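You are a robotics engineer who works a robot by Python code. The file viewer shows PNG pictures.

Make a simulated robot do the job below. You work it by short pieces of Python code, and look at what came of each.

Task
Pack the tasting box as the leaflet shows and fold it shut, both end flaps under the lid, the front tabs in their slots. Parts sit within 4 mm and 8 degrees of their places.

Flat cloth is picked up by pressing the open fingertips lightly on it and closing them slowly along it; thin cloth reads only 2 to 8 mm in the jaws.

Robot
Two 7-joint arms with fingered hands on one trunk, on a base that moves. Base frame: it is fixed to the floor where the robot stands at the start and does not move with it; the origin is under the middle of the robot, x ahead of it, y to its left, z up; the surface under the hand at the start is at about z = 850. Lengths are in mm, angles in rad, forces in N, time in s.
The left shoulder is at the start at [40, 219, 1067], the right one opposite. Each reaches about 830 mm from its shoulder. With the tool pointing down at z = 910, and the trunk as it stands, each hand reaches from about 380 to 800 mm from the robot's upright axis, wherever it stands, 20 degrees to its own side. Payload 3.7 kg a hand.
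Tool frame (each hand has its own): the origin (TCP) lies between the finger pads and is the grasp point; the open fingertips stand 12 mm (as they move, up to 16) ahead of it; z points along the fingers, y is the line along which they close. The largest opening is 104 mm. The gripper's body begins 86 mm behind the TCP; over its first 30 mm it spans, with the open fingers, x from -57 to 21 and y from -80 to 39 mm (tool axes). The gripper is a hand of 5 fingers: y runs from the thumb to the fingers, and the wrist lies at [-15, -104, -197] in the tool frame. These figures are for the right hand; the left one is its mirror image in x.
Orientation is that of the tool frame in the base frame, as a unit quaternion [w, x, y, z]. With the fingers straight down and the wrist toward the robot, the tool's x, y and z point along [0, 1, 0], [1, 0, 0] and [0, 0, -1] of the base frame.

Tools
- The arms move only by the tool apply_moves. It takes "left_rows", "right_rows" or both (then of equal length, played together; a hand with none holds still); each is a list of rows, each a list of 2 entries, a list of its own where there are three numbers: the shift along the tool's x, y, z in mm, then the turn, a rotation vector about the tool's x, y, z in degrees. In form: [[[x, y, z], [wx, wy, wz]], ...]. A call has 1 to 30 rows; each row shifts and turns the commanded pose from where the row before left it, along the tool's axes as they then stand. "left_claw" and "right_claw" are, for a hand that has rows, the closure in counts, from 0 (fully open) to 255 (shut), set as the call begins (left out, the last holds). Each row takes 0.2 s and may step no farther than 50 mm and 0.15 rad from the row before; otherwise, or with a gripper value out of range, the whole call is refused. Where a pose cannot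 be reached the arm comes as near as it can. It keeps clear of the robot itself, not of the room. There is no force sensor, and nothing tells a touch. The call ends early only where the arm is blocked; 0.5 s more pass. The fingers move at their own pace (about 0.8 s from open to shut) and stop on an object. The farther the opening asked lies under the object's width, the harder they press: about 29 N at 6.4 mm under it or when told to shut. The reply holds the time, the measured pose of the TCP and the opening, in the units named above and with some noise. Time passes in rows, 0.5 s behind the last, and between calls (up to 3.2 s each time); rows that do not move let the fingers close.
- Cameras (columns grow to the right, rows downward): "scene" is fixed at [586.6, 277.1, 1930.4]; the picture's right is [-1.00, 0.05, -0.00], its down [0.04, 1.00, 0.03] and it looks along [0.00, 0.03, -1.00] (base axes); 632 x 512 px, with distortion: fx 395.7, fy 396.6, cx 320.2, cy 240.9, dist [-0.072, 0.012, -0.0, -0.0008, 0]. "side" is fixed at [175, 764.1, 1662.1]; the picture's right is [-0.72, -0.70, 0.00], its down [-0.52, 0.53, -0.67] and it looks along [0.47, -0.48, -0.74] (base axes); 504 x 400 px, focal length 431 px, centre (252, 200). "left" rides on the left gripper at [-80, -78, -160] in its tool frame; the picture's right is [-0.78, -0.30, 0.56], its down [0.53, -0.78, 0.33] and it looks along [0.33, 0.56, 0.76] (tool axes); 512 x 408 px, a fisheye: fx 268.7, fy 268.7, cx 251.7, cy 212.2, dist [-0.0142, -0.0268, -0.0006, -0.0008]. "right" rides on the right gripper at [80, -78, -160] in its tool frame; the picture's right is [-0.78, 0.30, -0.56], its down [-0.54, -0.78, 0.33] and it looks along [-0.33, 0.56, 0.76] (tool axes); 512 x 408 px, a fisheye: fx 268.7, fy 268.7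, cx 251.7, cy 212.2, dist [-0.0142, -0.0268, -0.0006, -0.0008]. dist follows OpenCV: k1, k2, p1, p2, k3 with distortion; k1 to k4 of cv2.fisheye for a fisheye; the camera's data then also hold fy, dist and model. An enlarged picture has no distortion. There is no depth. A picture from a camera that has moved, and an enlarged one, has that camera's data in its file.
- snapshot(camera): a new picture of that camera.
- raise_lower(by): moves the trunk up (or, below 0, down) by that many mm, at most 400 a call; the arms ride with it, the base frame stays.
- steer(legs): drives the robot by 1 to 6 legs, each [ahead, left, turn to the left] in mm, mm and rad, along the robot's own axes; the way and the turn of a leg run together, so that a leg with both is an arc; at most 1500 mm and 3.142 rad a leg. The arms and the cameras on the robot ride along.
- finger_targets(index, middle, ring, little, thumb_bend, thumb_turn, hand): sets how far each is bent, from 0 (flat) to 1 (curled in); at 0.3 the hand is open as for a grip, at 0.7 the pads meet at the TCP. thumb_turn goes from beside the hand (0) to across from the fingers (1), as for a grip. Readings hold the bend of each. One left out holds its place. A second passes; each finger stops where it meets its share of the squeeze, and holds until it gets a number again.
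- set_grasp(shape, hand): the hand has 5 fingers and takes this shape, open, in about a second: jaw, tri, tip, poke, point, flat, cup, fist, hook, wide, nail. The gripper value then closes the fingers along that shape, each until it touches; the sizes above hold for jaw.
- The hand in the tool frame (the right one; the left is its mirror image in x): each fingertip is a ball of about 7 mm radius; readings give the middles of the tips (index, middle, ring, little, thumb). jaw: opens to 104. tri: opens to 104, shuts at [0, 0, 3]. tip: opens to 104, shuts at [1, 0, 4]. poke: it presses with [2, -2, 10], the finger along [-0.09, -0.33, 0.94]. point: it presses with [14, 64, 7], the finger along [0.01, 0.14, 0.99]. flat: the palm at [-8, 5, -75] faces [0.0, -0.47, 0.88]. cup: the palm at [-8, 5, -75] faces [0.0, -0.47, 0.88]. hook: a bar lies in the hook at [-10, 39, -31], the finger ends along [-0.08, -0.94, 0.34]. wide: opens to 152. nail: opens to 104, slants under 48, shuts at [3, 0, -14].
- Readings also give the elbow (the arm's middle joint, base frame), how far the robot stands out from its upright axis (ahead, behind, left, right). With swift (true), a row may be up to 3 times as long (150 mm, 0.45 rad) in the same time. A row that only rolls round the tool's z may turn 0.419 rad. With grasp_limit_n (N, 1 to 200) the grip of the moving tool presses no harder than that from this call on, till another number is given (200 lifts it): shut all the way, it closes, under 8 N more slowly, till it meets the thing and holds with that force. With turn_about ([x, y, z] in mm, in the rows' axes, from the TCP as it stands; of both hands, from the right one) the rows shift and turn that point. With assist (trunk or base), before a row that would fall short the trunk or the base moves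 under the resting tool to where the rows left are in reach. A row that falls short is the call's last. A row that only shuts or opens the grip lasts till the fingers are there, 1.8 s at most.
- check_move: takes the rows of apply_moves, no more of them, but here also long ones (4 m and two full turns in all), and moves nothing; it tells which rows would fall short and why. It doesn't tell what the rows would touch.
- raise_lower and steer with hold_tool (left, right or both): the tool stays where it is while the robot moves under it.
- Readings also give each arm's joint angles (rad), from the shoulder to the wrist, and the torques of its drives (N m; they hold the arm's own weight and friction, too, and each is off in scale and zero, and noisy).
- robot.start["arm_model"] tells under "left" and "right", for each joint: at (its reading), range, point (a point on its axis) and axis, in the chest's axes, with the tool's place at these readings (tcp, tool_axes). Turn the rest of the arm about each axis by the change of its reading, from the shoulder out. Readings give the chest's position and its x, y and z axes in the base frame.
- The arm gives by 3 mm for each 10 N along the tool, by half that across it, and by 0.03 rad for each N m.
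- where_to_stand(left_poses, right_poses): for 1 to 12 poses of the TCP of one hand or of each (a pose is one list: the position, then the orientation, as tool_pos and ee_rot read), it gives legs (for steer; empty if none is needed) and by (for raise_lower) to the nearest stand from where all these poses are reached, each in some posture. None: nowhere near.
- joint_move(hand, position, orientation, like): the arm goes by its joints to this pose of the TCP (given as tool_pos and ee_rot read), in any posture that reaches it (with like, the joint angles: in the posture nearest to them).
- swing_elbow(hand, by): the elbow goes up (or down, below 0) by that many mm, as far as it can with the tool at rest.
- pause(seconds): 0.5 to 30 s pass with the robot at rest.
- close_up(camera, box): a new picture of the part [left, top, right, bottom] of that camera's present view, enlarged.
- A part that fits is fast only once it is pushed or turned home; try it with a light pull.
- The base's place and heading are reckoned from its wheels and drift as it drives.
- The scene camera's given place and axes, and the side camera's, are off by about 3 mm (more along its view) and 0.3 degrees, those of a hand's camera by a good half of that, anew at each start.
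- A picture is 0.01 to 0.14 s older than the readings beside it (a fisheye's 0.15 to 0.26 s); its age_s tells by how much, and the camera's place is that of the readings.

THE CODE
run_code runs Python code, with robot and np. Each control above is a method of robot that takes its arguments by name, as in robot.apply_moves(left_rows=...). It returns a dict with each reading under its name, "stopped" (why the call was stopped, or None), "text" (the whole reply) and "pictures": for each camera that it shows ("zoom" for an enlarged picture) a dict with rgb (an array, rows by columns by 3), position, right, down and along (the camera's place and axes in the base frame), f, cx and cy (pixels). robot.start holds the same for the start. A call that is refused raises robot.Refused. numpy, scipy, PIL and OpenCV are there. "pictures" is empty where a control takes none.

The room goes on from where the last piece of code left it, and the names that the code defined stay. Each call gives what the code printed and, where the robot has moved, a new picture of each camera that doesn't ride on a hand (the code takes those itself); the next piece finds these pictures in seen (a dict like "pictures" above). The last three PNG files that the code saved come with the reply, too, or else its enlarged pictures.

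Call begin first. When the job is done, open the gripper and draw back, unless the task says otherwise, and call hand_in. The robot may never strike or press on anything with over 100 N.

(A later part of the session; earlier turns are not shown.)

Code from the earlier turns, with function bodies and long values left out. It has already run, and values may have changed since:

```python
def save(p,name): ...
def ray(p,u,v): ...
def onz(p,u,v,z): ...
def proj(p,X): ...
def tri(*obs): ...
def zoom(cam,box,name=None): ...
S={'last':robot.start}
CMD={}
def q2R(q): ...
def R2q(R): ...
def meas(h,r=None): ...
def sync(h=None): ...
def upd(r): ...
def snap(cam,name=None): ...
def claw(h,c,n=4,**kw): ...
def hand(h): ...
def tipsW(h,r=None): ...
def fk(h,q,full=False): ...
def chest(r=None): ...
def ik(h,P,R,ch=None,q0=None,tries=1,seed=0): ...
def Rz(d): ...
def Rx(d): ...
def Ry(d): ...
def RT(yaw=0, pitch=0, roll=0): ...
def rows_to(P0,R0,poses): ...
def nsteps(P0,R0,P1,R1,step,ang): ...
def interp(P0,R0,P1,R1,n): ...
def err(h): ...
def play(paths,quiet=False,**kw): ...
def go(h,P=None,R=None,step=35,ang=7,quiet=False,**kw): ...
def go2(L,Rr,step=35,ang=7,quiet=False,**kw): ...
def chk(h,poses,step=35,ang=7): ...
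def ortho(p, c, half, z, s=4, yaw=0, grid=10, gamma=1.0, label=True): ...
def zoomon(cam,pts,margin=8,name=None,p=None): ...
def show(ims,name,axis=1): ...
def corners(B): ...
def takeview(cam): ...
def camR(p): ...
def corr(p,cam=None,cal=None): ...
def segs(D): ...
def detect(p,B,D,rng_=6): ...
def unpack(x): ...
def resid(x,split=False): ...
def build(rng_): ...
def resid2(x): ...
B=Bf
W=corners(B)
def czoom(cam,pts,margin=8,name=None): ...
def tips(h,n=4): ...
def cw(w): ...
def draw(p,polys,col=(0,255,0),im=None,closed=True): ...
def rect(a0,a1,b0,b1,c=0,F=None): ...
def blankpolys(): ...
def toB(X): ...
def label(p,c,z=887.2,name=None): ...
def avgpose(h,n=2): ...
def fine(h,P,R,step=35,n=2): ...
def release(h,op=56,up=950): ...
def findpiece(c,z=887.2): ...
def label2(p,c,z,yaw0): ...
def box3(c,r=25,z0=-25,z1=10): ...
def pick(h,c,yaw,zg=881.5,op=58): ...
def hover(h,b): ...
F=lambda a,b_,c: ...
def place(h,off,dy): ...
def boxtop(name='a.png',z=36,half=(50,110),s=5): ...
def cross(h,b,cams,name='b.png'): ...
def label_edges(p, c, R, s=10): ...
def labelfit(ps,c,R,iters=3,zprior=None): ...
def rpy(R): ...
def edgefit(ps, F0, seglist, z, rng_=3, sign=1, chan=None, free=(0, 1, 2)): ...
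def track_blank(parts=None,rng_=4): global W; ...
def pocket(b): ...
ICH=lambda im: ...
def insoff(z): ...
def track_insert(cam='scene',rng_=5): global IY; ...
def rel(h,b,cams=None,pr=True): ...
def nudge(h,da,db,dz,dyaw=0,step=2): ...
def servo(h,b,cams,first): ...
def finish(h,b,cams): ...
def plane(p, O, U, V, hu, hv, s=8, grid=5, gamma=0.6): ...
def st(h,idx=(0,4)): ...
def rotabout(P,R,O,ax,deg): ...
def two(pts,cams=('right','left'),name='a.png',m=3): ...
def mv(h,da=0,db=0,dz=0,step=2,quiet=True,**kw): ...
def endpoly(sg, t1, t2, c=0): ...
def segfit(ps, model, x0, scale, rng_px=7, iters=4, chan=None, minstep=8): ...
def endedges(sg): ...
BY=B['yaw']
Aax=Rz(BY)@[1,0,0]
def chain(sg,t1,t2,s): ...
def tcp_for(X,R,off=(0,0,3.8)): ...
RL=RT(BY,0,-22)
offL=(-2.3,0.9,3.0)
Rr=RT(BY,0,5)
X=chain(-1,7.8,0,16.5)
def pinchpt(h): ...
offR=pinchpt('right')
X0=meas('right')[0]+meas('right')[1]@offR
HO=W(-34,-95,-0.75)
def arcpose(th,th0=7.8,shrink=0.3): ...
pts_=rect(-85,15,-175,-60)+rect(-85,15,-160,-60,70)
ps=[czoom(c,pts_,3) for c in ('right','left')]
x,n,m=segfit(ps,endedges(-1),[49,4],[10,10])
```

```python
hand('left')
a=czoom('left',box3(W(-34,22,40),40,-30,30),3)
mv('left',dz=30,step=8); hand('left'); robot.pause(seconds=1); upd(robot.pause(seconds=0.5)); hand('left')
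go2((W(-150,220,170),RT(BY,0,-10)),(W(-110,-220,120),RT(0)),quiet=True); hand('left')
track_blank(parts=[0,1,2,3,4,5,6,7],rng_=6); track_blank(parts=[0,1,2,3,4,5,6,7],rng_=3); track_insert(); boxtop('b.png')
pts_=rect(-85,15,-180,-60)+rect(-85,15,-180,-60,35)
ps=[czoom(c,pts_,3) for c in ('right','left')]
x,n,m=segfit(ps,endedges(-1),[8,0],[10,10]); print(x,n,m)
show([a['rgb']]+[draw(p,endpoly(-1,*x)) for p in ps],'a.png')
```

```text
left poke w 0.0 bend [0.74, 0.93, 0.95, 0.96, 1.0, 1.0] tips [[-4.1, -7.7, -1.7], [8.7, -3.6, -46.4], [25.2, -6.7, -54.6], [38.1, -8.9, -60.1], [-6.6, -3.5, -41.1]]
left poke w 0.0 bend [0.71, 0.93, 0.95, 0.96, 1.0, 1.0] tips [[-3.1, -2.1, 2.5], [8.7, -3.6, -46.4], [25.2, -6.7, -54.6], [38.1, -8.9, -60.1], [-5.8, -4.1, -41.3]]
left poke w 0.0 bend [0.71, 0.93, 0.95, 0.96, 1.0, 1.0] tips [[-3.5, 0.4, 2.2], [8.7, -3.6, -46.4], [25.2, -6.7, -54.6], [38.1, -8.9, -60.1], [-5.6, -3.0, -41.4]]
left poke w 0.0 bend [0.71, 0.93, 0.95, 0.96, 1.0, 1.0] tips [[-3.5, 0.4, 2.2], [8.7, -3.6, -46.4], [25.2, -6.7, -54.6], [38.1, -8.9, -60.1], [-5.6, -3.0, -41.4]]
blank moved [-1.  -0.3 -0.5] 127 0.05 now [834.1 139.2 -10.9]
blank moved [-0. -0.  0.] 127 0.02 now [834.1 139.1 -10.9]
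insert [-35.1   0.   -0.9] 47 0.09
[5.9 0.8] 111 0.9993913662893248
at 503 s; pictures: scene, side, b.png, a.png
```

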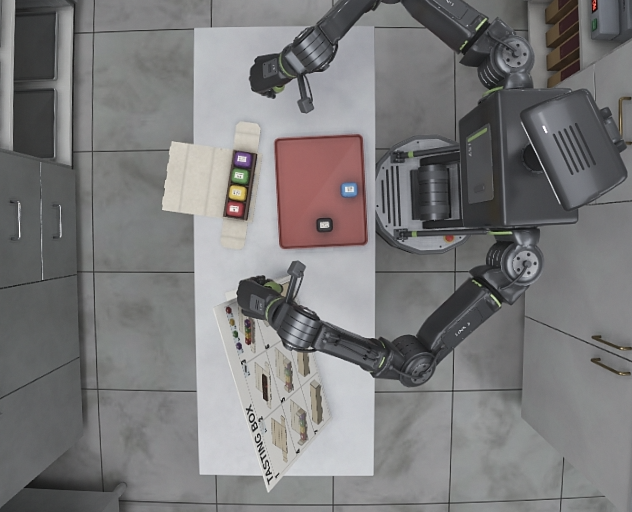

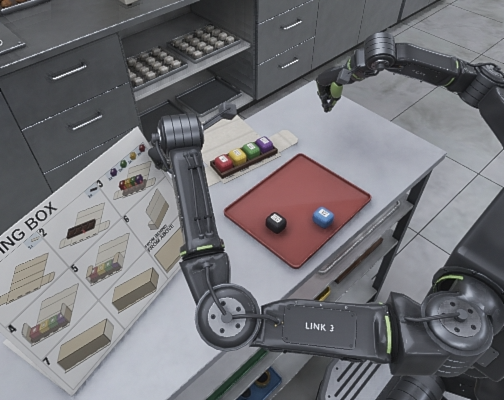

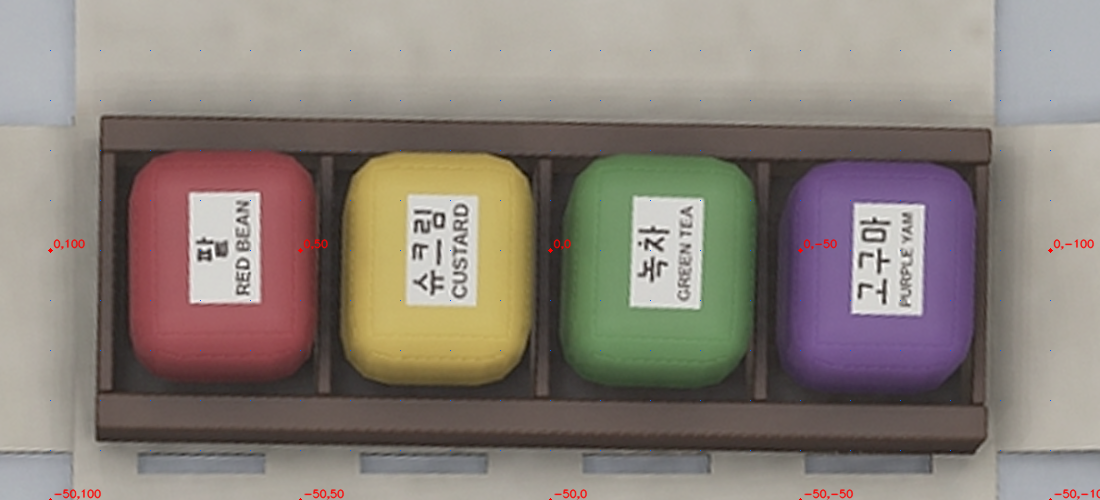

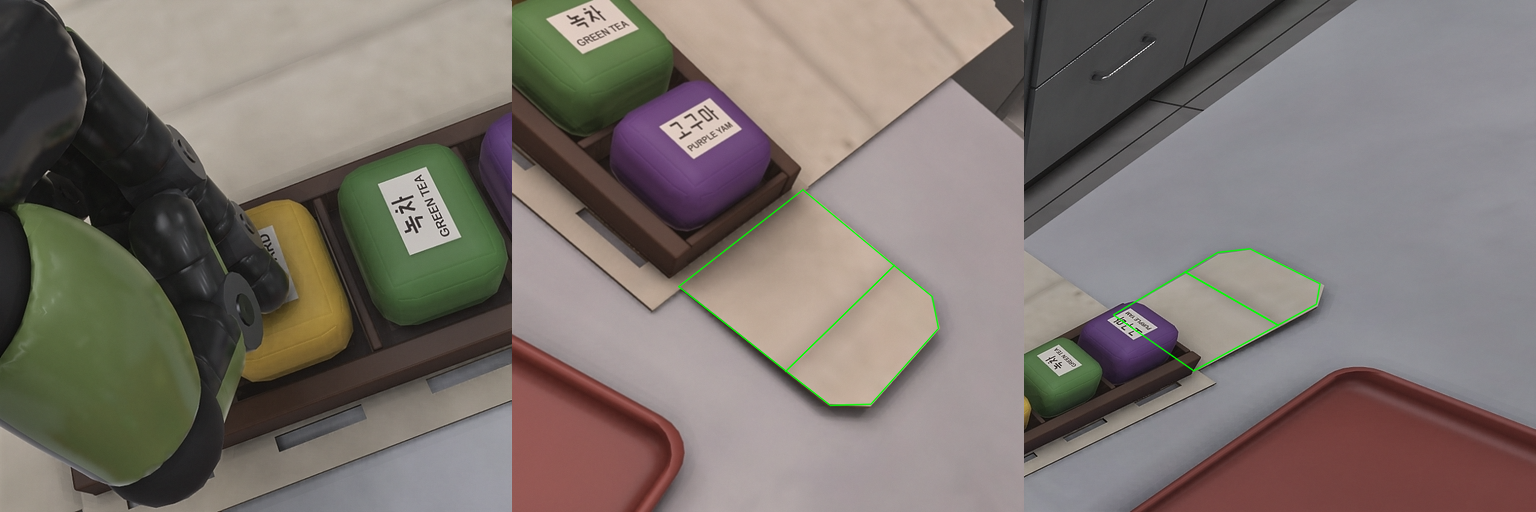

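```python
LF=np.array([[675,396,850],[585,801,850],[823,427,1110]],float); LF=np.vstack([LF,LF[2]+LF[1]-LF[0]])
uu,vv=np.meshgrid(np.linspace(0,1,60),np.linspace(0,1,40)); uu=uu.ravel()[:,None]; vv=vv.ravel()[:,None]
BK=np.array([[862,431,850],[772,836,850]],float)
LEAF=np.vstack([LF[0]+uu*(LF[1]-LF[0])+vv*(LF[2]-LF[0]),BK[0]+uu*(BK[1]-BK[0])+vv*(LF[2]-BK[0])])
def spheres(h,P,R,q=None,ch=None):
    s=1 if h=='right' else -1
    L=[((0,25,-25),22),((0,-35,-35),20),((-30,18,-50),28),((-12,20,-80),30),((-35,0,-90),28),((-5,-30,-95),32),((-15,-45,-135),42),((-15,-75,-165),48),((-15,-104,-197),55),((80,-78,-160),24),((50,-75,-160),12)]
    out=[(np.array(P)+R@np.array([s*c[0],c[1],c[2]]),r) for c,r in L]
    if q is not None:
        c,C=ch or chest(); pts=fk(h,q,True)[2]@C.T+c
        for t in np.linspace(0,1,6): out.append((pts[3]+(pts[5]-pts[3])*t,50)); out.append((pts[1]+(pts[3]-pts[1])*t,55))
    return out
def leafgap(h,P,R,q=None,ch=None): return min(np.linalg.norm(LEAF-c,axis=1).min()-r for c,r in spheres(h,P,R,q,ch))
def handgap(Lp,Rp): return min(np.linalg.norm(a-b)-ra-rb for a,ra in spheres('left',*Lp) for b,rb in spheres('right',*Rp))
print('leaf gap now',leafgap('left',*CMD['left'],S['last']['left_joint angles']))
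BY=B['yaw']; Aax=Rz(BY)@[1,0,0]; Bax=Rz(BY)@[0,1,0]
RL=RT(BY,0,-22); Rr=RT(BY,0,25)
go('left',W(-60,110,130),RT(BY,0,-10),quiet=True)
for h in ['left','right']:
    upd(robot.set_grasp(shape='tip',hand=h)); claw(h,cw(12),n=6,grasp_limit_n=200); hand(h)
def push_c(sg,th):
    rho=np.interp(th,[6,35,65,110],[82.9,80.5,70,70]); hh=np.interp(th,[6,35,65,110],[2.9,5.9,7.75,7.75]); t=np.radians(th)
    return W(-34.2,sg*(95+rho*np.cos(t)+hh*np.sin(t)),-0.75+rho*np.sin(t)-hh*np.cos(t))
hold=(tcp_for(W(-34,22,43),RL),RL)
for th in [6,35,65,100]: print(th,toB(push_c(-1,th)),round(handgap(hold,(tcp_for(push_c(-1,th),Rr),Rr))))
print(leafgap('left',*hold,ik('left',*hold)[0][1]))
print(chk('right',[(tcp_for(push_c(-1,th),Rr),Rr) for th in [6,35,65,100]]).split('\n')[0])
```

```text
leaf gap now 11.410356201059514
left tip w 10.9 bend [0.64, 0.93, 0.95, 0.96, 0.65, 1.0] tips [[-0.8, 12.7, 4.9], [8.7, -3.6, -46.4], [25.0, -7.7, -55.6], [37.1, -9.0, -62.6], [-0.1, -14.2, 3.6]]
right tip w 13.4 bend [0.65, 0.93, 0.95, 0.96, 0.65, 1.0] tips [[0.9, 12.7, 3.5], [-8.6, -4.5, -47.1], [-25.8, -7.4, -54.7], [-36.6, -9.3, -62.2], [-0.1, -14.9, 3.1]]
6 [ -34.2 -177.7    5. ] 139
35 [ -34.2 -164.3   40.6] 122
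65 [ -34.2 -131.6   59.4] 91
100 [-34.2 -90.5  69.5] 52
105.5824636295545
every row is in reach
at 516 s; pictures: scene, side
```

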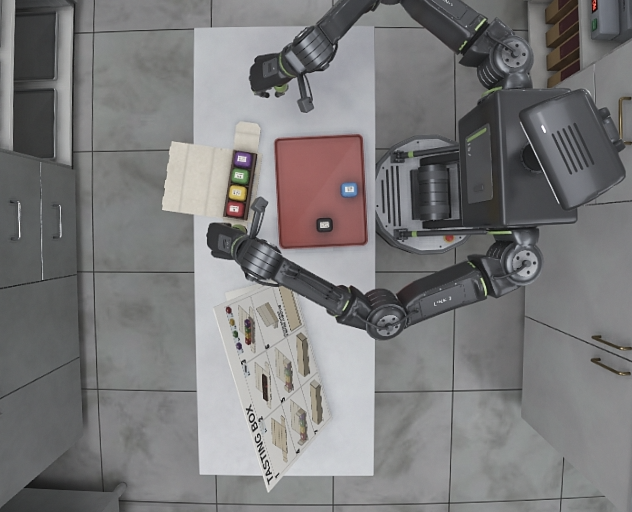

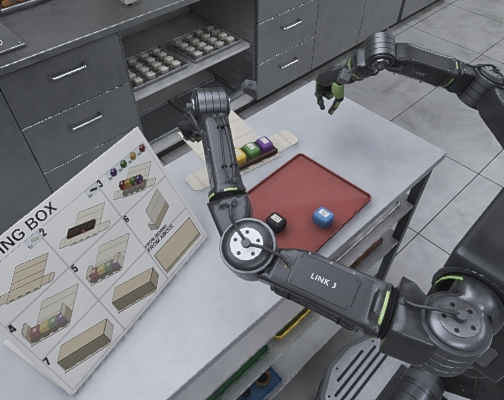

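```python
def press(h,target,R,depth=4.0,zmin=-8,off=(0,-0.8,3.8)):
    # tips' centre goes to target (expected touch), then down till the arm lags by depth
    fine(h,tcp_for(np.array(target)+[0,0,14],R,off),R,step=20); go(h,tcp_for(np.array(target)+[0,0,1.5],R,off),step=4,quiet=True)
    tot=1.5
    while tot>zmin:
        mv(h,dz=-1.5); tot-=1.5
        if err(h)[0][2]>depth: break
    print(h,st(h),S['last'][h+'_joint torques'][:4])
go('right',tcp_for(W(-34.2,-190,60),Rr),Rr,quiet=True)
press('right',W(-34.2,-188,6),Rr,depth=2.4)
press('left',W(-34,22,44.5),RL,depth=3.8)
robot.pause(seconds=2); upd(robot.pause(seconds=0.5)); print(st('left'),S['last']['left_joint torques'][:4])
pts_=rect(-75,5,-200,-130)+rect(-75,5,-200,-130,30)
two(pts_,('right','left'))
```

```text
right z 862.9 err [ 0.  -2.2  3.8] w 13.7 tipsT [[0.9, 12.7, 3.5], [-0.1, -14.9, 3.1]] tipsB [[-20.2, -189.5, 9.1], [-47.8, -190.6, 8.8]] [12.41, 0.79, 2.72, 2.8]
left z 900.2 err [-0.7  1.5  4. ] w 11.7 tipsT [[-0.8, 12.7, 4.9], [-0.1, -14.4, 2.9]] tipsB [[-21.4, 22.1, 44.9], [-48.5, 23.5, 46.3]] [13.28, -1.55, 3.33, 1.08]
z 900.3 err [-0.6  1.1  4.1] w 12.1 tipsT [[-0.8, 12.7, 4.9], [-0.1, -14.4, 2.9]] tipsB [[-21.2, 21.7, 45.0], [-48.3, 23.2, 46.4]] [13.58, -0.63, 3.11, 1.34]
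at 530 s; pictures: scene, side, a.png
```

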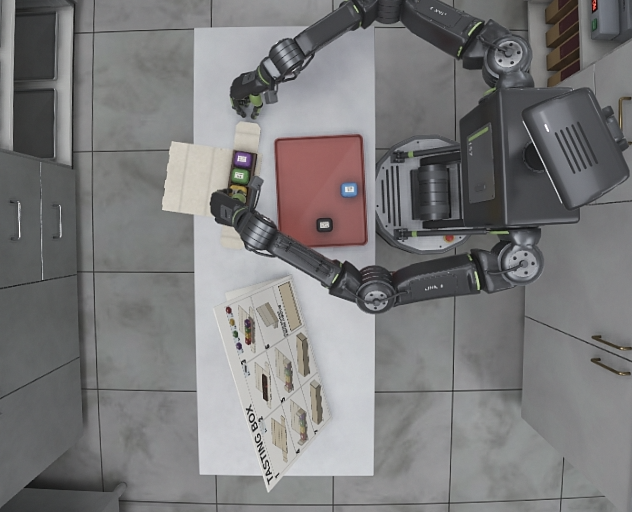

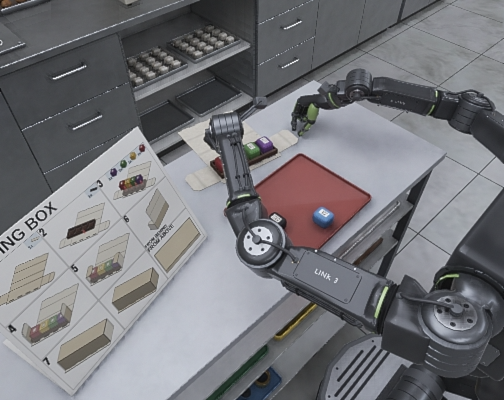

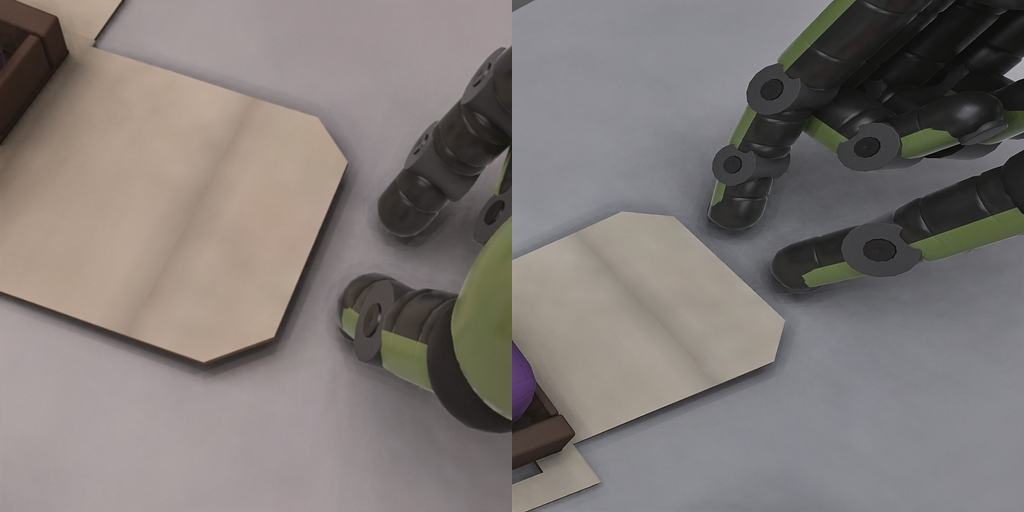

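```python
offR=(0.4,-1.1,3.3); R10=RT(BY,0,10)
go('right',tcp_for(W(-34.2,-186,14),R10,offR),R10,step=5,quiet=True)
press('right',W(-34.2,-183,8),R10,depth=2.0,off=offR)
print(toB(CMD['right'][0]+R10@offR))
P=CMD['right'][0].copy(); zc=toB(meas('right')[0]+R10@offR)[2]
go('right',tcp_for(W(-34.2,-176.5,zc-1.2),R10,offR),step=1.5,quiet=True); print(st('right'))
two(pts_,('right','left'))
```

```text
right z 862.0 err [-0.4 -0.9  2.7] w 13.2 tipsT [[0.9, 12.7, 3.5], [-0.3, -13.0, 3.5]] tipsB [[-20.6, -183.5, 7.6], [-46.3, -184.6, 7.3]] [13.04, -0.77, 2.68, 2.81]
[ -34.2 -183.     5. ]
z 861.9 err [ 0.2 -2.3  1.1] w 12.5 tipsT [[0.9, 12.7, 3.5], [0.3, -14.1, 2.9]] tipsB [[-19.7, -178.2, 7.5], [-46.5, -178.8, 7.9]]
at 537 s; pictures: scene, side, a.png
```

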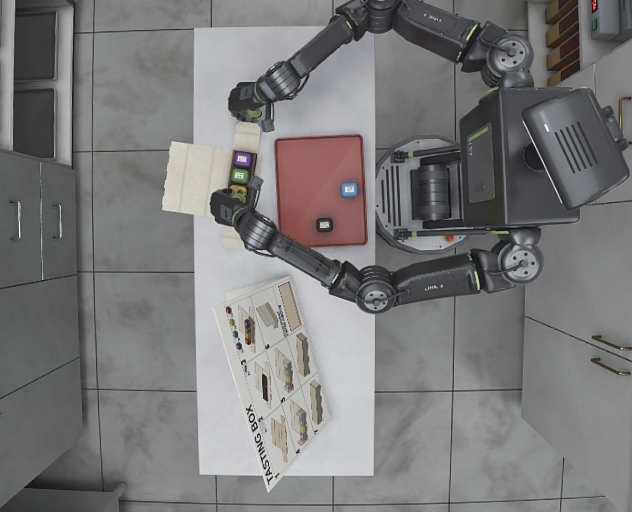

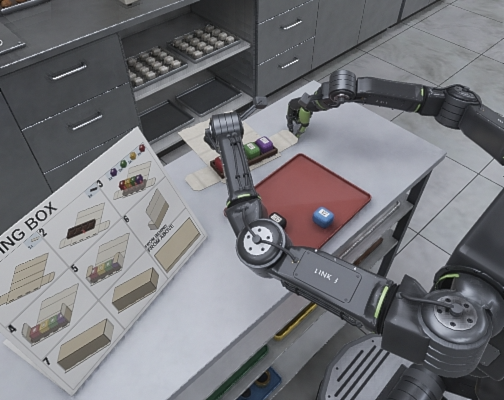

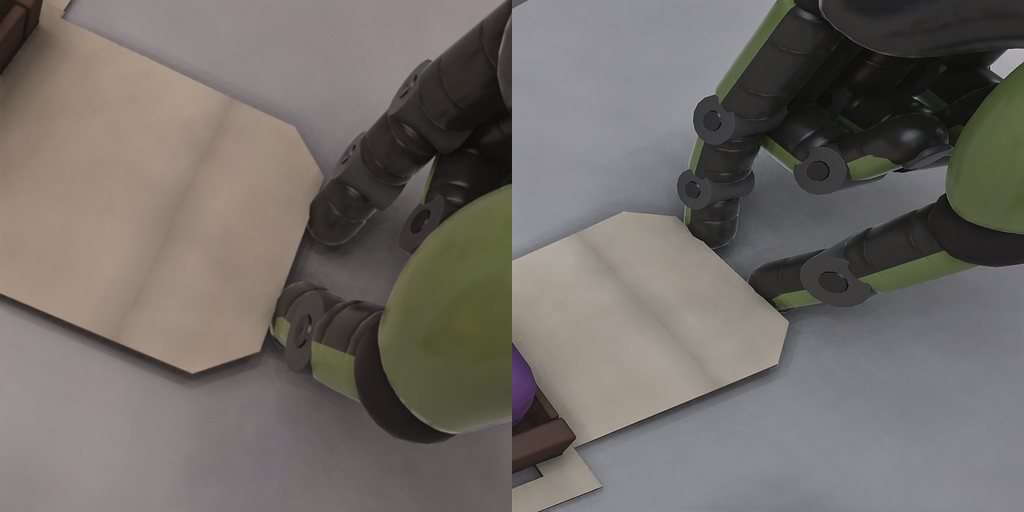

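```python
def push_pose(sg,th,off,th0=5,r0=10,rho0=81.5):
    rho=np.interp(th,[th0,35,65,110],[rho0,78.8,70,70]); hh=np.interp(th,[th0,35,65,110],[0.3,4.8,7.75,7.75]); t=np.radians(th)
    X=W(-34.2,sg*(95+rho*np.cos(t)+hh*np.sin(t)),-0.75+rho*np.sin(t)-hh*np.cos(t))
    R=RT(BY,0,-sg*np.interp(th,[th0,35],[r0,25])); return tcp_for(X,R,off),R
play({'right':[push_pose(-1,t,offR) for t in np.arange(8,32.1,4)]},quiet=True); print(st('right')); print(st('left'))
pts_=rect(-85,15,-175,-60)+rect(-85,15,-175,-60,60)
ps=[czoom(c,pts_,3) for c in ('right','left')]
x,n,m=segfit(ps,endedges(-1),[30,6],[10,10]); print(x,n,m)
show([draw(p,endpoly(-1,*x)+blankpolys()) for p in ps],'a.png')
```

```text
z 891.5 err [-0.4 -0.1  0. ] w 12.2 tipsT [[0.7, 11.0, 2.9], [0.1, -13.3, 2.9]] tipsB [[-22.5, -164.5, 38.0], [-46.8, -164.9, 37.7]]
z 900.3 err [-0.4  1.1  4.1] w 12.1 tipsT [[-0.8, 12.7, 4.9], [-0.1, -14.4, 2.9]] tipsB [[-21.0, 21.8, 44.9], [-48.1, 23.2, 46.5]]
[25.7 19.3] 110 0.4996493976393286
at 539 s; pictures: scene, side, a.png
```

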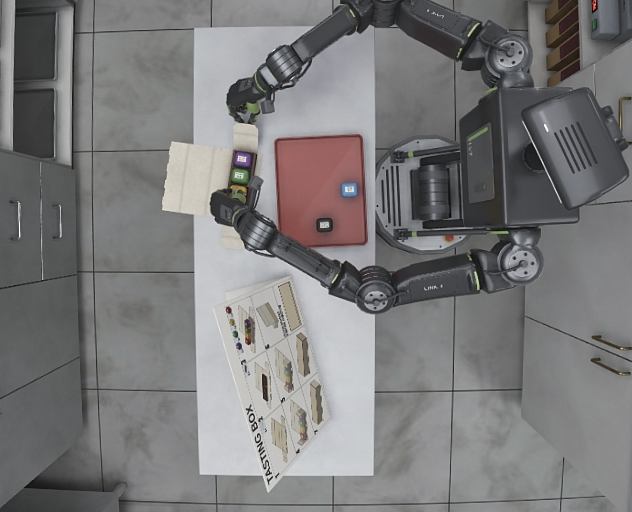

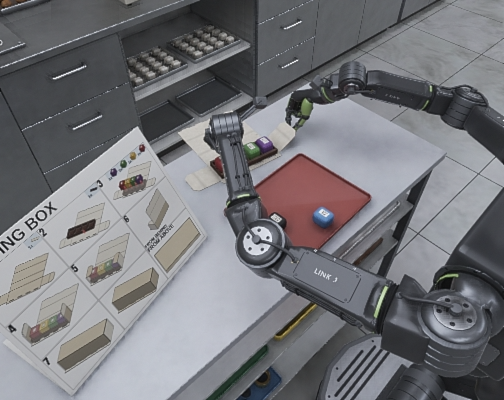

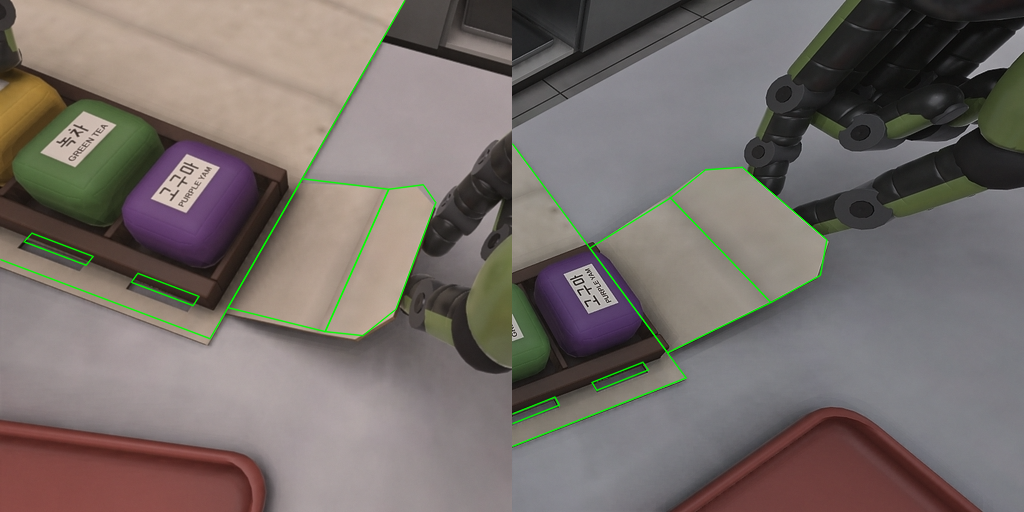

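```python
def push_pose(sg,th,off,th0=5,r0=10,rho0=81.5):
    rho=np.interp(th,[th0,35,65,85,110],[rho0,78.8,74,66,62]); hh=np.interp(th,[th0,35,65,110],[0.3,4.8,7.75,7.75]); t=np.radians(th)
    X=W(-34.2,sg*(95+rho*np.cos(t)+hh*np.sin(t)),-0.75+rho*np.sin(t)-hh*np.cos(t))
    R=RT(BY,0,-sg*np.interp(th,[th0,35],[r0,25])); return tcp_for(X,R,off),R
play({'right':[push_pose(-1,t,offR) for t in np.arange(35,68.1,3)]},quiet=True); print(st('right')); print(st('left'))
pts_=rect(-85,15,-160,-60)+rect(-85,15,-150,-60,80)
ps=[czoom(c,pts_,3) for c in ('right','left')]
x,n,m=segfit(ps,endedges(-1),[60,20],[10,10],rng_px=12); print(x,n,m)
show([draw(p,endpoly(-1,*x)+blankpolys()) for p in ps],'a.png')
```

```text
z 916.9 err [-1.4  0.1 -0.9] w 8.5 tipsT [[1.0, 9.3, 3.1], [-0.7, -9.1, 2.5]] tipsB [[-25.2, -129.2, 63.4], [-43.6, -130.9, 63.1]]
z 900.6 err [-0.4  1.   4.4] w 10.7 tipsT [[-0.8, 12.7, 4.9], [-0.1, -14.4, 2.9]] tipsB [[-21.0, 21.7, 45.2], [-48.1, 23.1, 46.8]]
[64.8  7.4] 94 0.7380303056215693
at 542 s; pictures: scene, side, a.png
```

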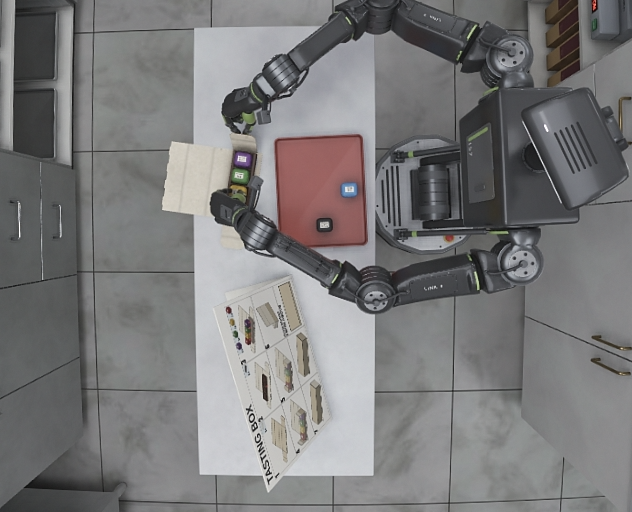

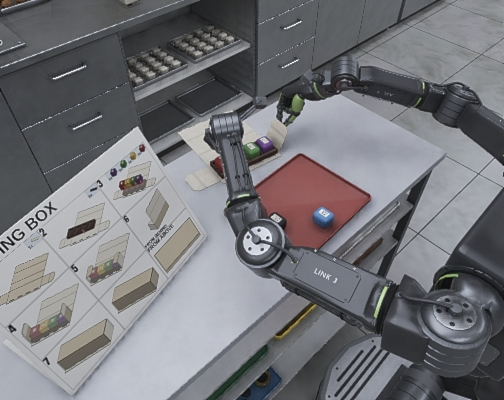

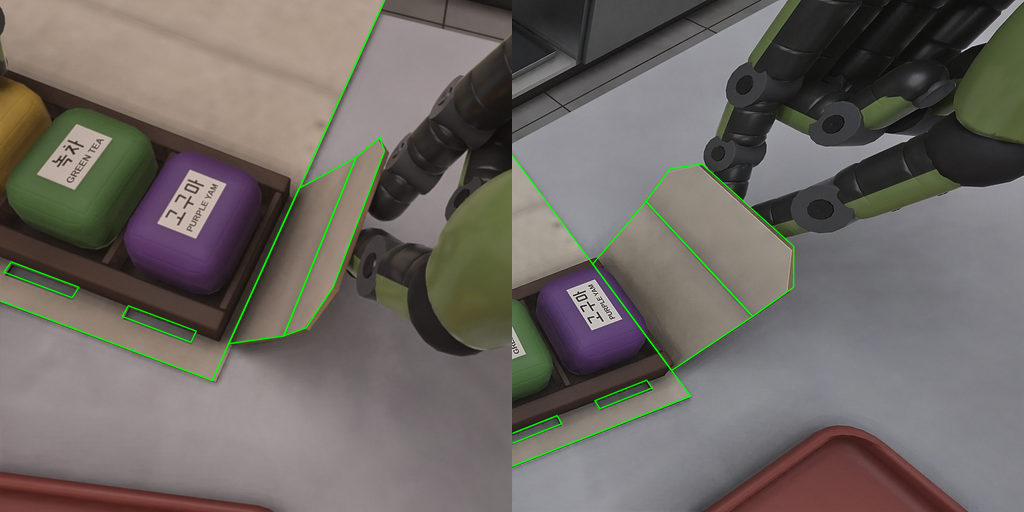

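```python
def endfit(sg,guess,cams,name='a.png',rng_px=12,top=80):
    pts_=rect(-85,15,sg*150,sg*55)+rect(-85,15,sg*140,sg*55,top)
    ps=[czoom(c,pts_,3) for c in cams]
    x,n,m=segfit(ps,endedges(sg),guess,[10,10],rng_px=rng_px); print('end',sg,x,n,round(m,2))
    if name: show([draw(p,endpoly(sg,*x)+blankpolys()) for p in ps],name)
    return x
play({'right':[push_pose(-1,t,offR) for t in np.arange(71,101.1,3)]},quiet=True); print(st('right')); print(st('left'))
endfit(-1,[98,8],('right','left'),'a.png')
play({'right':[push_pose(-1,t,offR) for t in np.arange(97,60,-4)]},quiet=True); mv('right',db=-12,step=6)
endfit(-1,[79,2],('right','left'),'b.png',rng_px=20)
```

```text
z 916.2 err [-0.  -1.5 -0.8] w 11.8 tipsT [[-0.3, 13.7, 3.7], [-0.7, -12.9, 3.3]] tipsB [[-19.1, -92.5, 61.6], [-45.7, -93.0, 61.7]]
z 900.8 err [-0.4  1.2  4.6] w 10.7 tipsT [[-0.8, 12.7, 4.9], [-0.1, -14.4, 2.9]] tipsB [[-21.1, 21.9, 45.4], [-48.2, 23.3, 47.0]]
end -1 [103.1  -2.7] 81 2.49
end -1 [66.4 33.6] 69 4.18
at 548 s; pictures: scene, side, a.png, b.png
```

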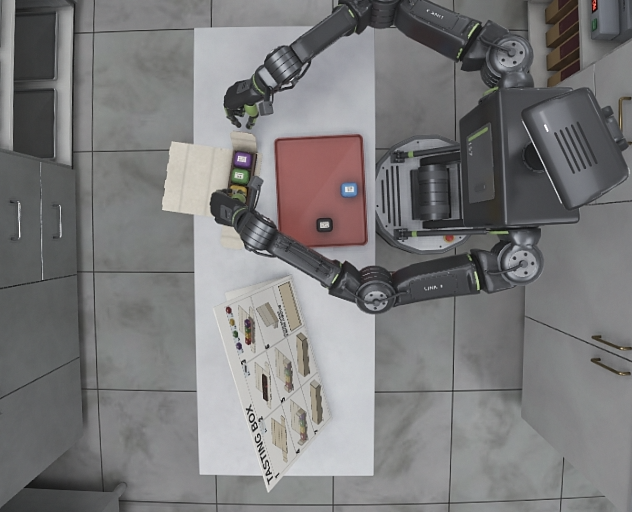

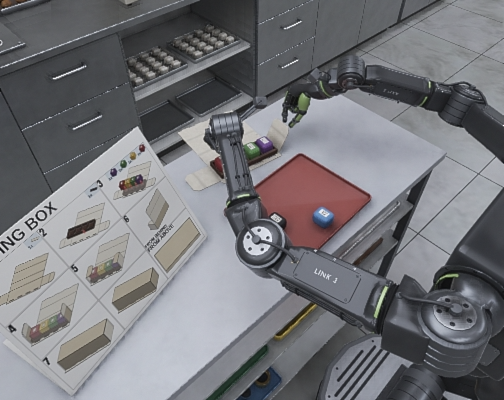

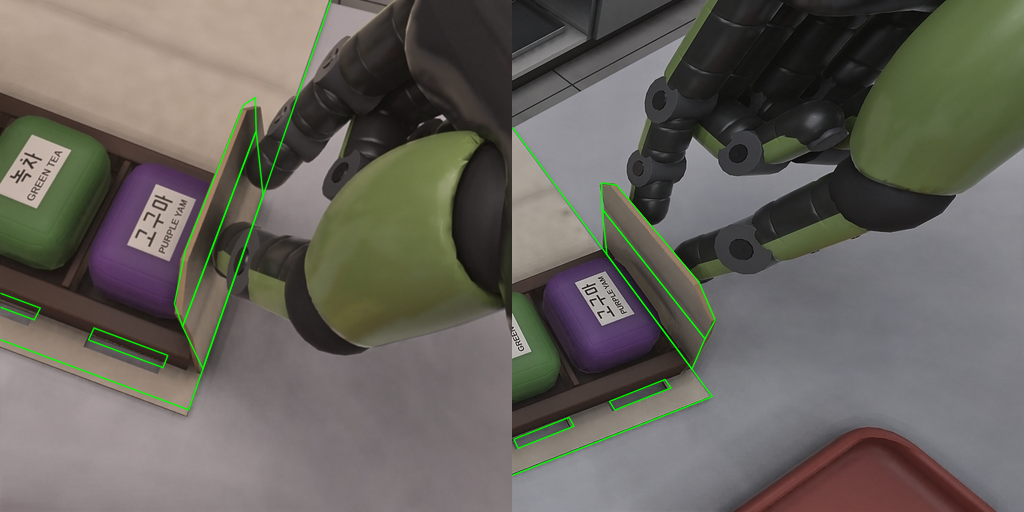

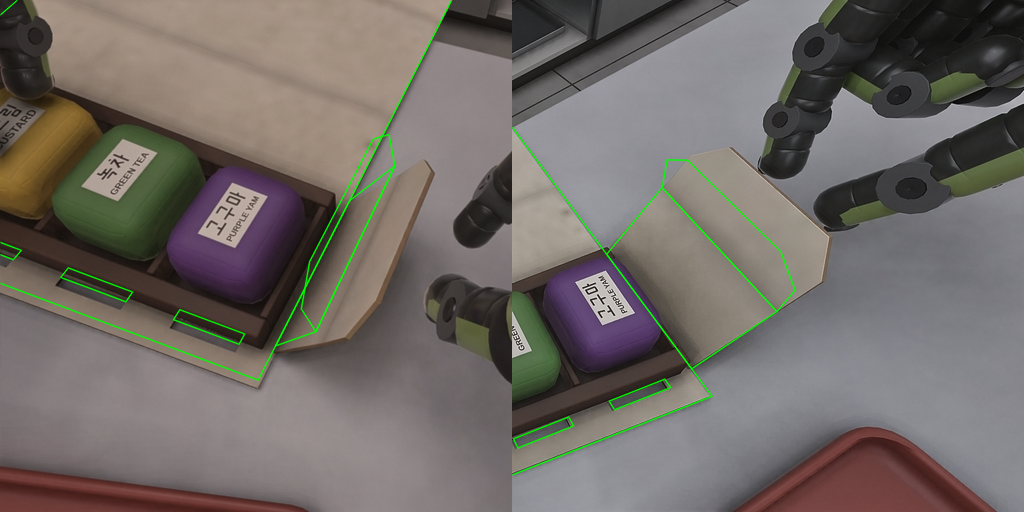

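```python
x=endfit(-1,[63,0],('right','left'),None,rng_px=12)
robot.pause(seconds=5); x=endfit(-1,x,('right','left'),'a.png',rng_px=8)
play({'right':[push_pose(-1,t,offR) for t in np.arange(56,102.1,3)]},quiet=True); print(st('right'))
robot.pause(seconds=20)
play({'right':[push_pose(-1,t,offR) for t in np.arange(97,56,-4)]},quiet=True); mv('right',db=-12,step=6)
x=endfit(-1,[x[0]+3,0],('right','left'),'b.png',rng_px=16)
```

```text
end -1 [ 73.5 -27.8] 92 1.49
end -1 [ 73.3 -25.9] 89 1.0
z 916.6 err [-1.5 -1.2 -0.4] w 10.5 tipsT [[0.4, 13.2, 3.5], [0.4, -14.5, 2.9]] tipsB [[-21.1, -92.0, 62.5], [-48.8, -92.1, 62.9]]
end -1 [80.1 -2.1] 87 2.25
at 581 s; pictures: scene, side, a.png, b.png
```

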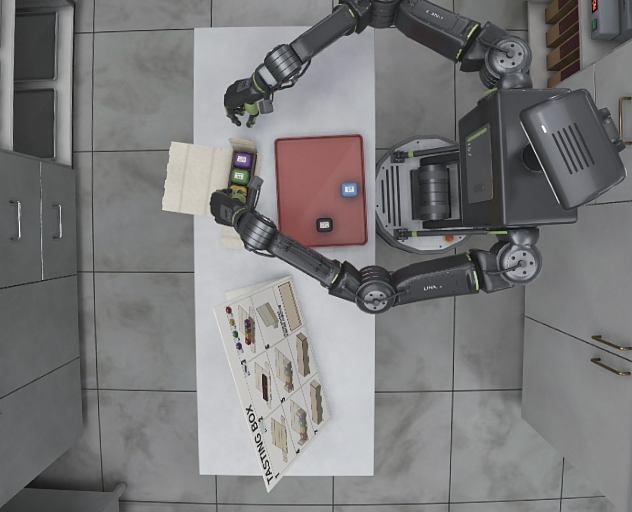

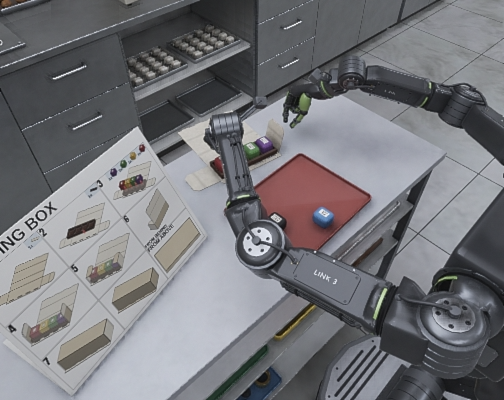

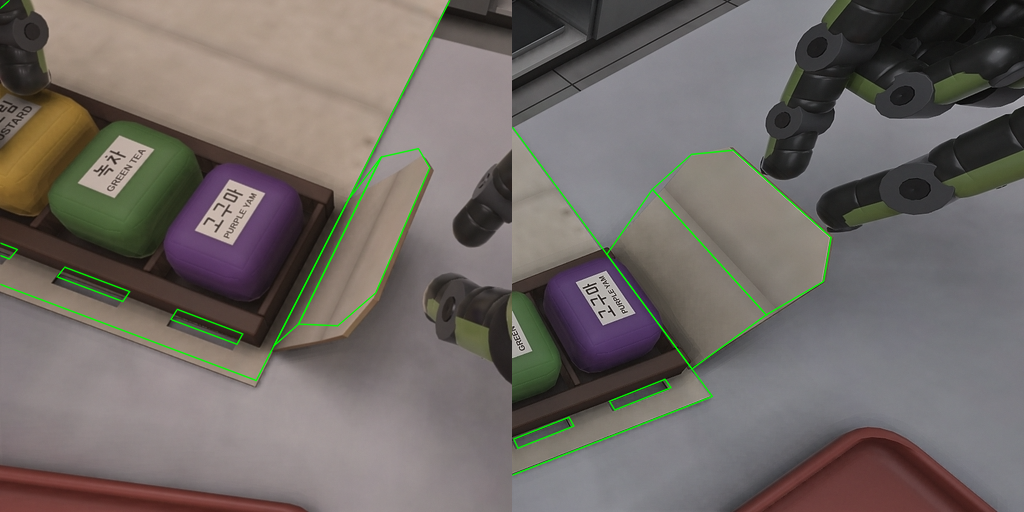

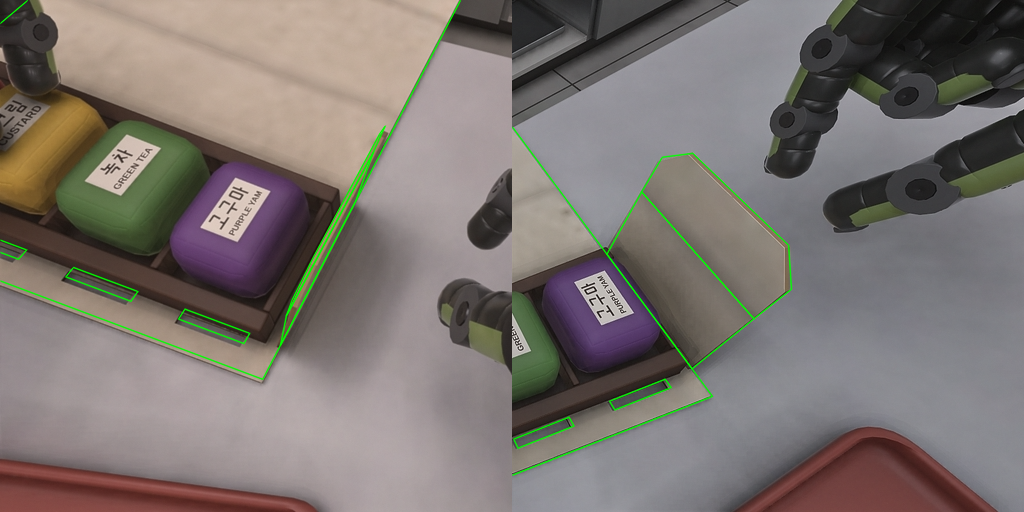

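```python
x=endfit(-1,[79,0],('left',),None,rng_px=6)
robot.pause(seconds=10); x=endfit(-1,[79,0],('left',),None,rng_px=6)
play({'right':[push_pose(-1,t,offR) for t in np.arange(60,102.1,3)]},quiet=True); print(st('right'))
endfit(-1,[100,3],('left',),None,rng_px=6)
robot.pause(seconds=30)
endfit(-1,[100,3],('left','side'),'a.png',rng_px=6)
play({'right':[push_pose(-1,t,offR) for t in np.arange(97,66,-4)]},quiet=True); mv('right',db=-12,step=6)
x=endfit(-1,[82,0],('left',),None,rng_px=10);x=endfit(-1,x,('left','right'),'b.png',rng_px=5)
```

```text
end -1 [82.6 -5.3] 45 0.49
end -1 [82.3 -4.6] 45 0.54
z 916.5 err [-0.2 -1.4 -0.2] w 11.5 tipsT [[1.5, 12.6, 4.1], [0.4, -14.5, 2.9]] tipsB [[-20.4, -89.5, 62.3], [-47.5, -91.0, 62.8]]
end -1 [100.2   2.1] 10 1.05
end -1 [106.1 -12.9] 46 1.52
end -1 [84.7 -5.9] 46 0.82
end -1 [84.8 -6.2] 66 0.74
at 628 s; pictures: scene, side, a.png, b.png
```

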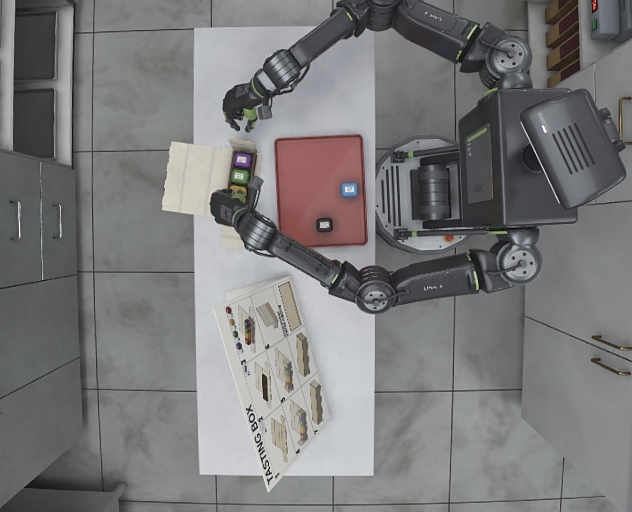

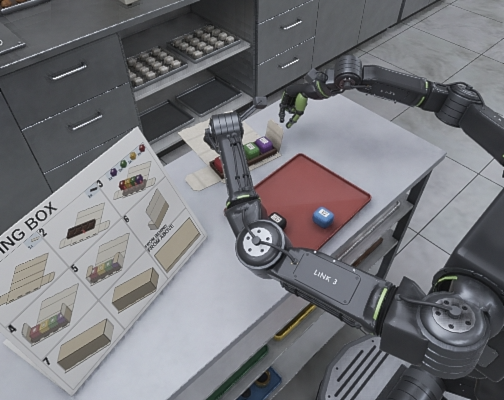

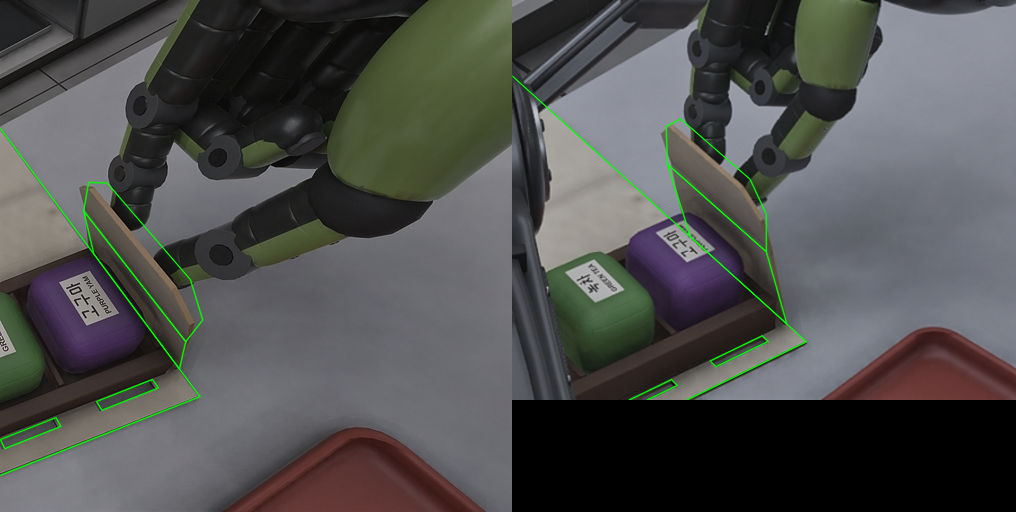

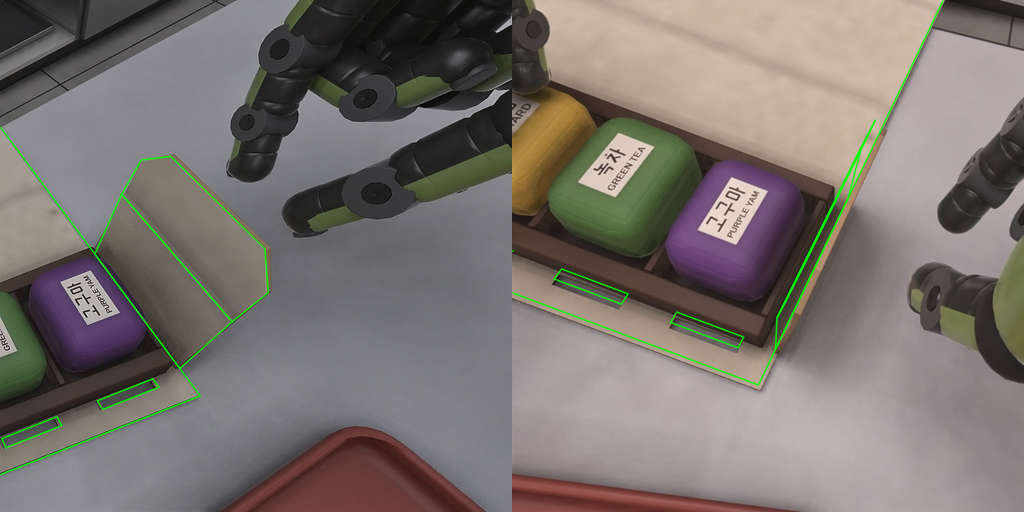

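```python
mv('left',dz=8,step=3); mv('left',dz=50,step=15)
go2((W(-150,150,150),RT(BY,0,0)),(W(-90,-210,130),RT(BY,0,10)),quiet=True)
track_blank(parts=[0,1,2,3,4,5,6,7],rng_=5); track_blank(parts=[0,1,2,3,4,5,6,7],rng_=3); track_insert(); boxtop('b.png')
BY=B['yaw']; Aax=Rz(BY)@[1,0,0]; Bax=Rz(BY)@[0,1,0]
z=czoom('scene',box3(W(-34,-104,60),40,-10,10),2); show(ortho(z,W(-34.2,-104),(45,25),B['z']+76,s=10,yaw=BY,grid=5),'a.png')
Rh=RT(BY,0,28); holdR=(tcp_for(W(-34,-22,45),Rh),Rh)
HOL=W(-34,95,-0.75); Pp=W(-33.6,152,2.5)
for d in [0,15,25,30,35]:
    pose=rotabout(Pp,RT(BY),HOL,Aax,d); print(d,'hands',round(handgap(pose,holdR)),'leaf',round(leafgap('left',*pose,ik('left',*pose)[0][1])))
for th in [6,20,35,50,65,80,100]:
    out=[]
    for roll,pitch in [(10,0),(10,8),(18,8),(25,8)]:
        R=RT(BY,pitch,-roll); P=tcp_for(push_c(1,th),R); e,q,_=ik('left',P,R)[0]; out.append((round(e),round(leafgap('left',P,R,q)),round(handgap((P,R),holdR))))
    print(th,out)
```

```text
blank moved [0.  0.1 0. ] 127 0.05 now [834.2 139.2 -10.9]
blank moved [ 0. -0.  0.] 127 0.03 now [834.2 139.2 -10.9]
insert [-35.1   1.5  -0.4] 38 0.05
0 hands 71 leaf 44
15 hands 48 leaf 91
25 hands 29 leaf 111
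30 hands 12 leaf 118
35 hands -3 leaf 126
6 [(0, -10, 115), (0, -13, 120), (0, -36, 142), (0, -43, 163)]
20 [(0, -2, 106), (0, -3, 111), (0, -25, 133), (0, -40, 155)]
35 [(0, 11, 95), (0, 12, 98), (0, -10, 122), (0, -28, 144)]
50 [(0, 29, 79), (0, 30, 81), (0, 7, 106), (0, -12, 127)]
65 [(0, 47, 62), (0, 47, 64), (0, 24, 89), (0, 5, 111)]
80 [(0, 65, 46), (0, 65, 48), (0, 42, 72), (0, 22, 94)]
100 [(0, 89, 23), (0, 89, 25), (0, 65, 49), (0, 45, 71)]
at 632 s; pictures: scene, side, b.png, a.png
```

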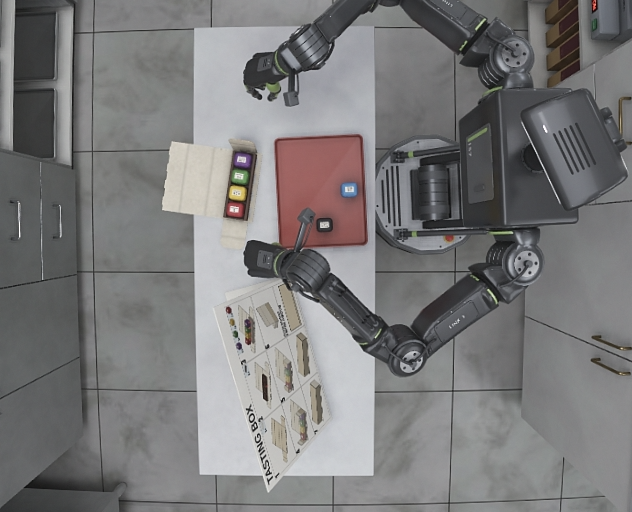

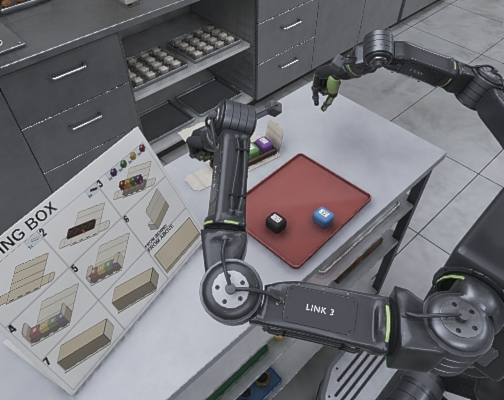

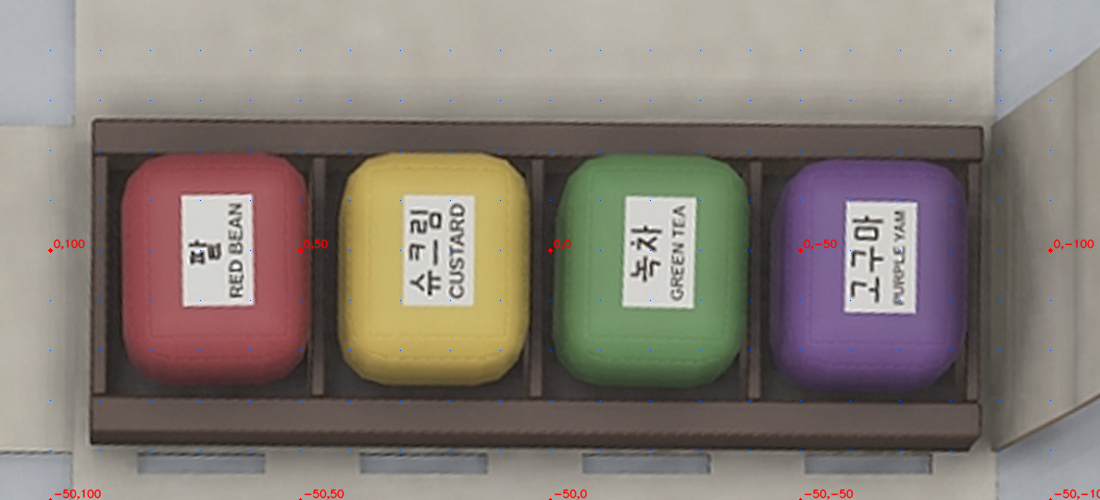

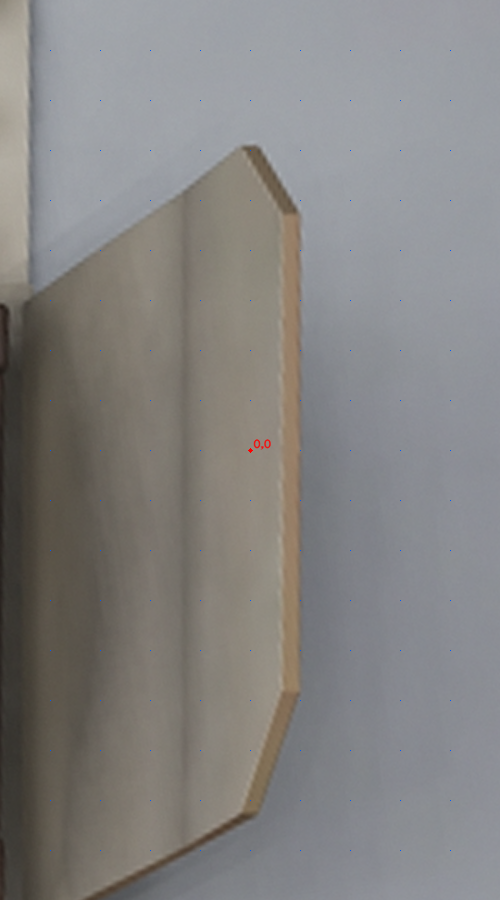

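```python
pts=[(823,427,1110),(675,396,850),(862,431,850)]
za=czoom('scene',pts,8,'a.png'); zb=czoom('side',pts,8,'b.png')
print(proj(za,pts),proj(zb,pts))
```

```text
[[ 53.1 363.4]
 [578.4 149.7]
 [133.7 255.1]] [[134.6  26.7]
 [360.2 378.5]
 [166.5 271. ]]
at 632 s; pictures: a.png, b.png
```

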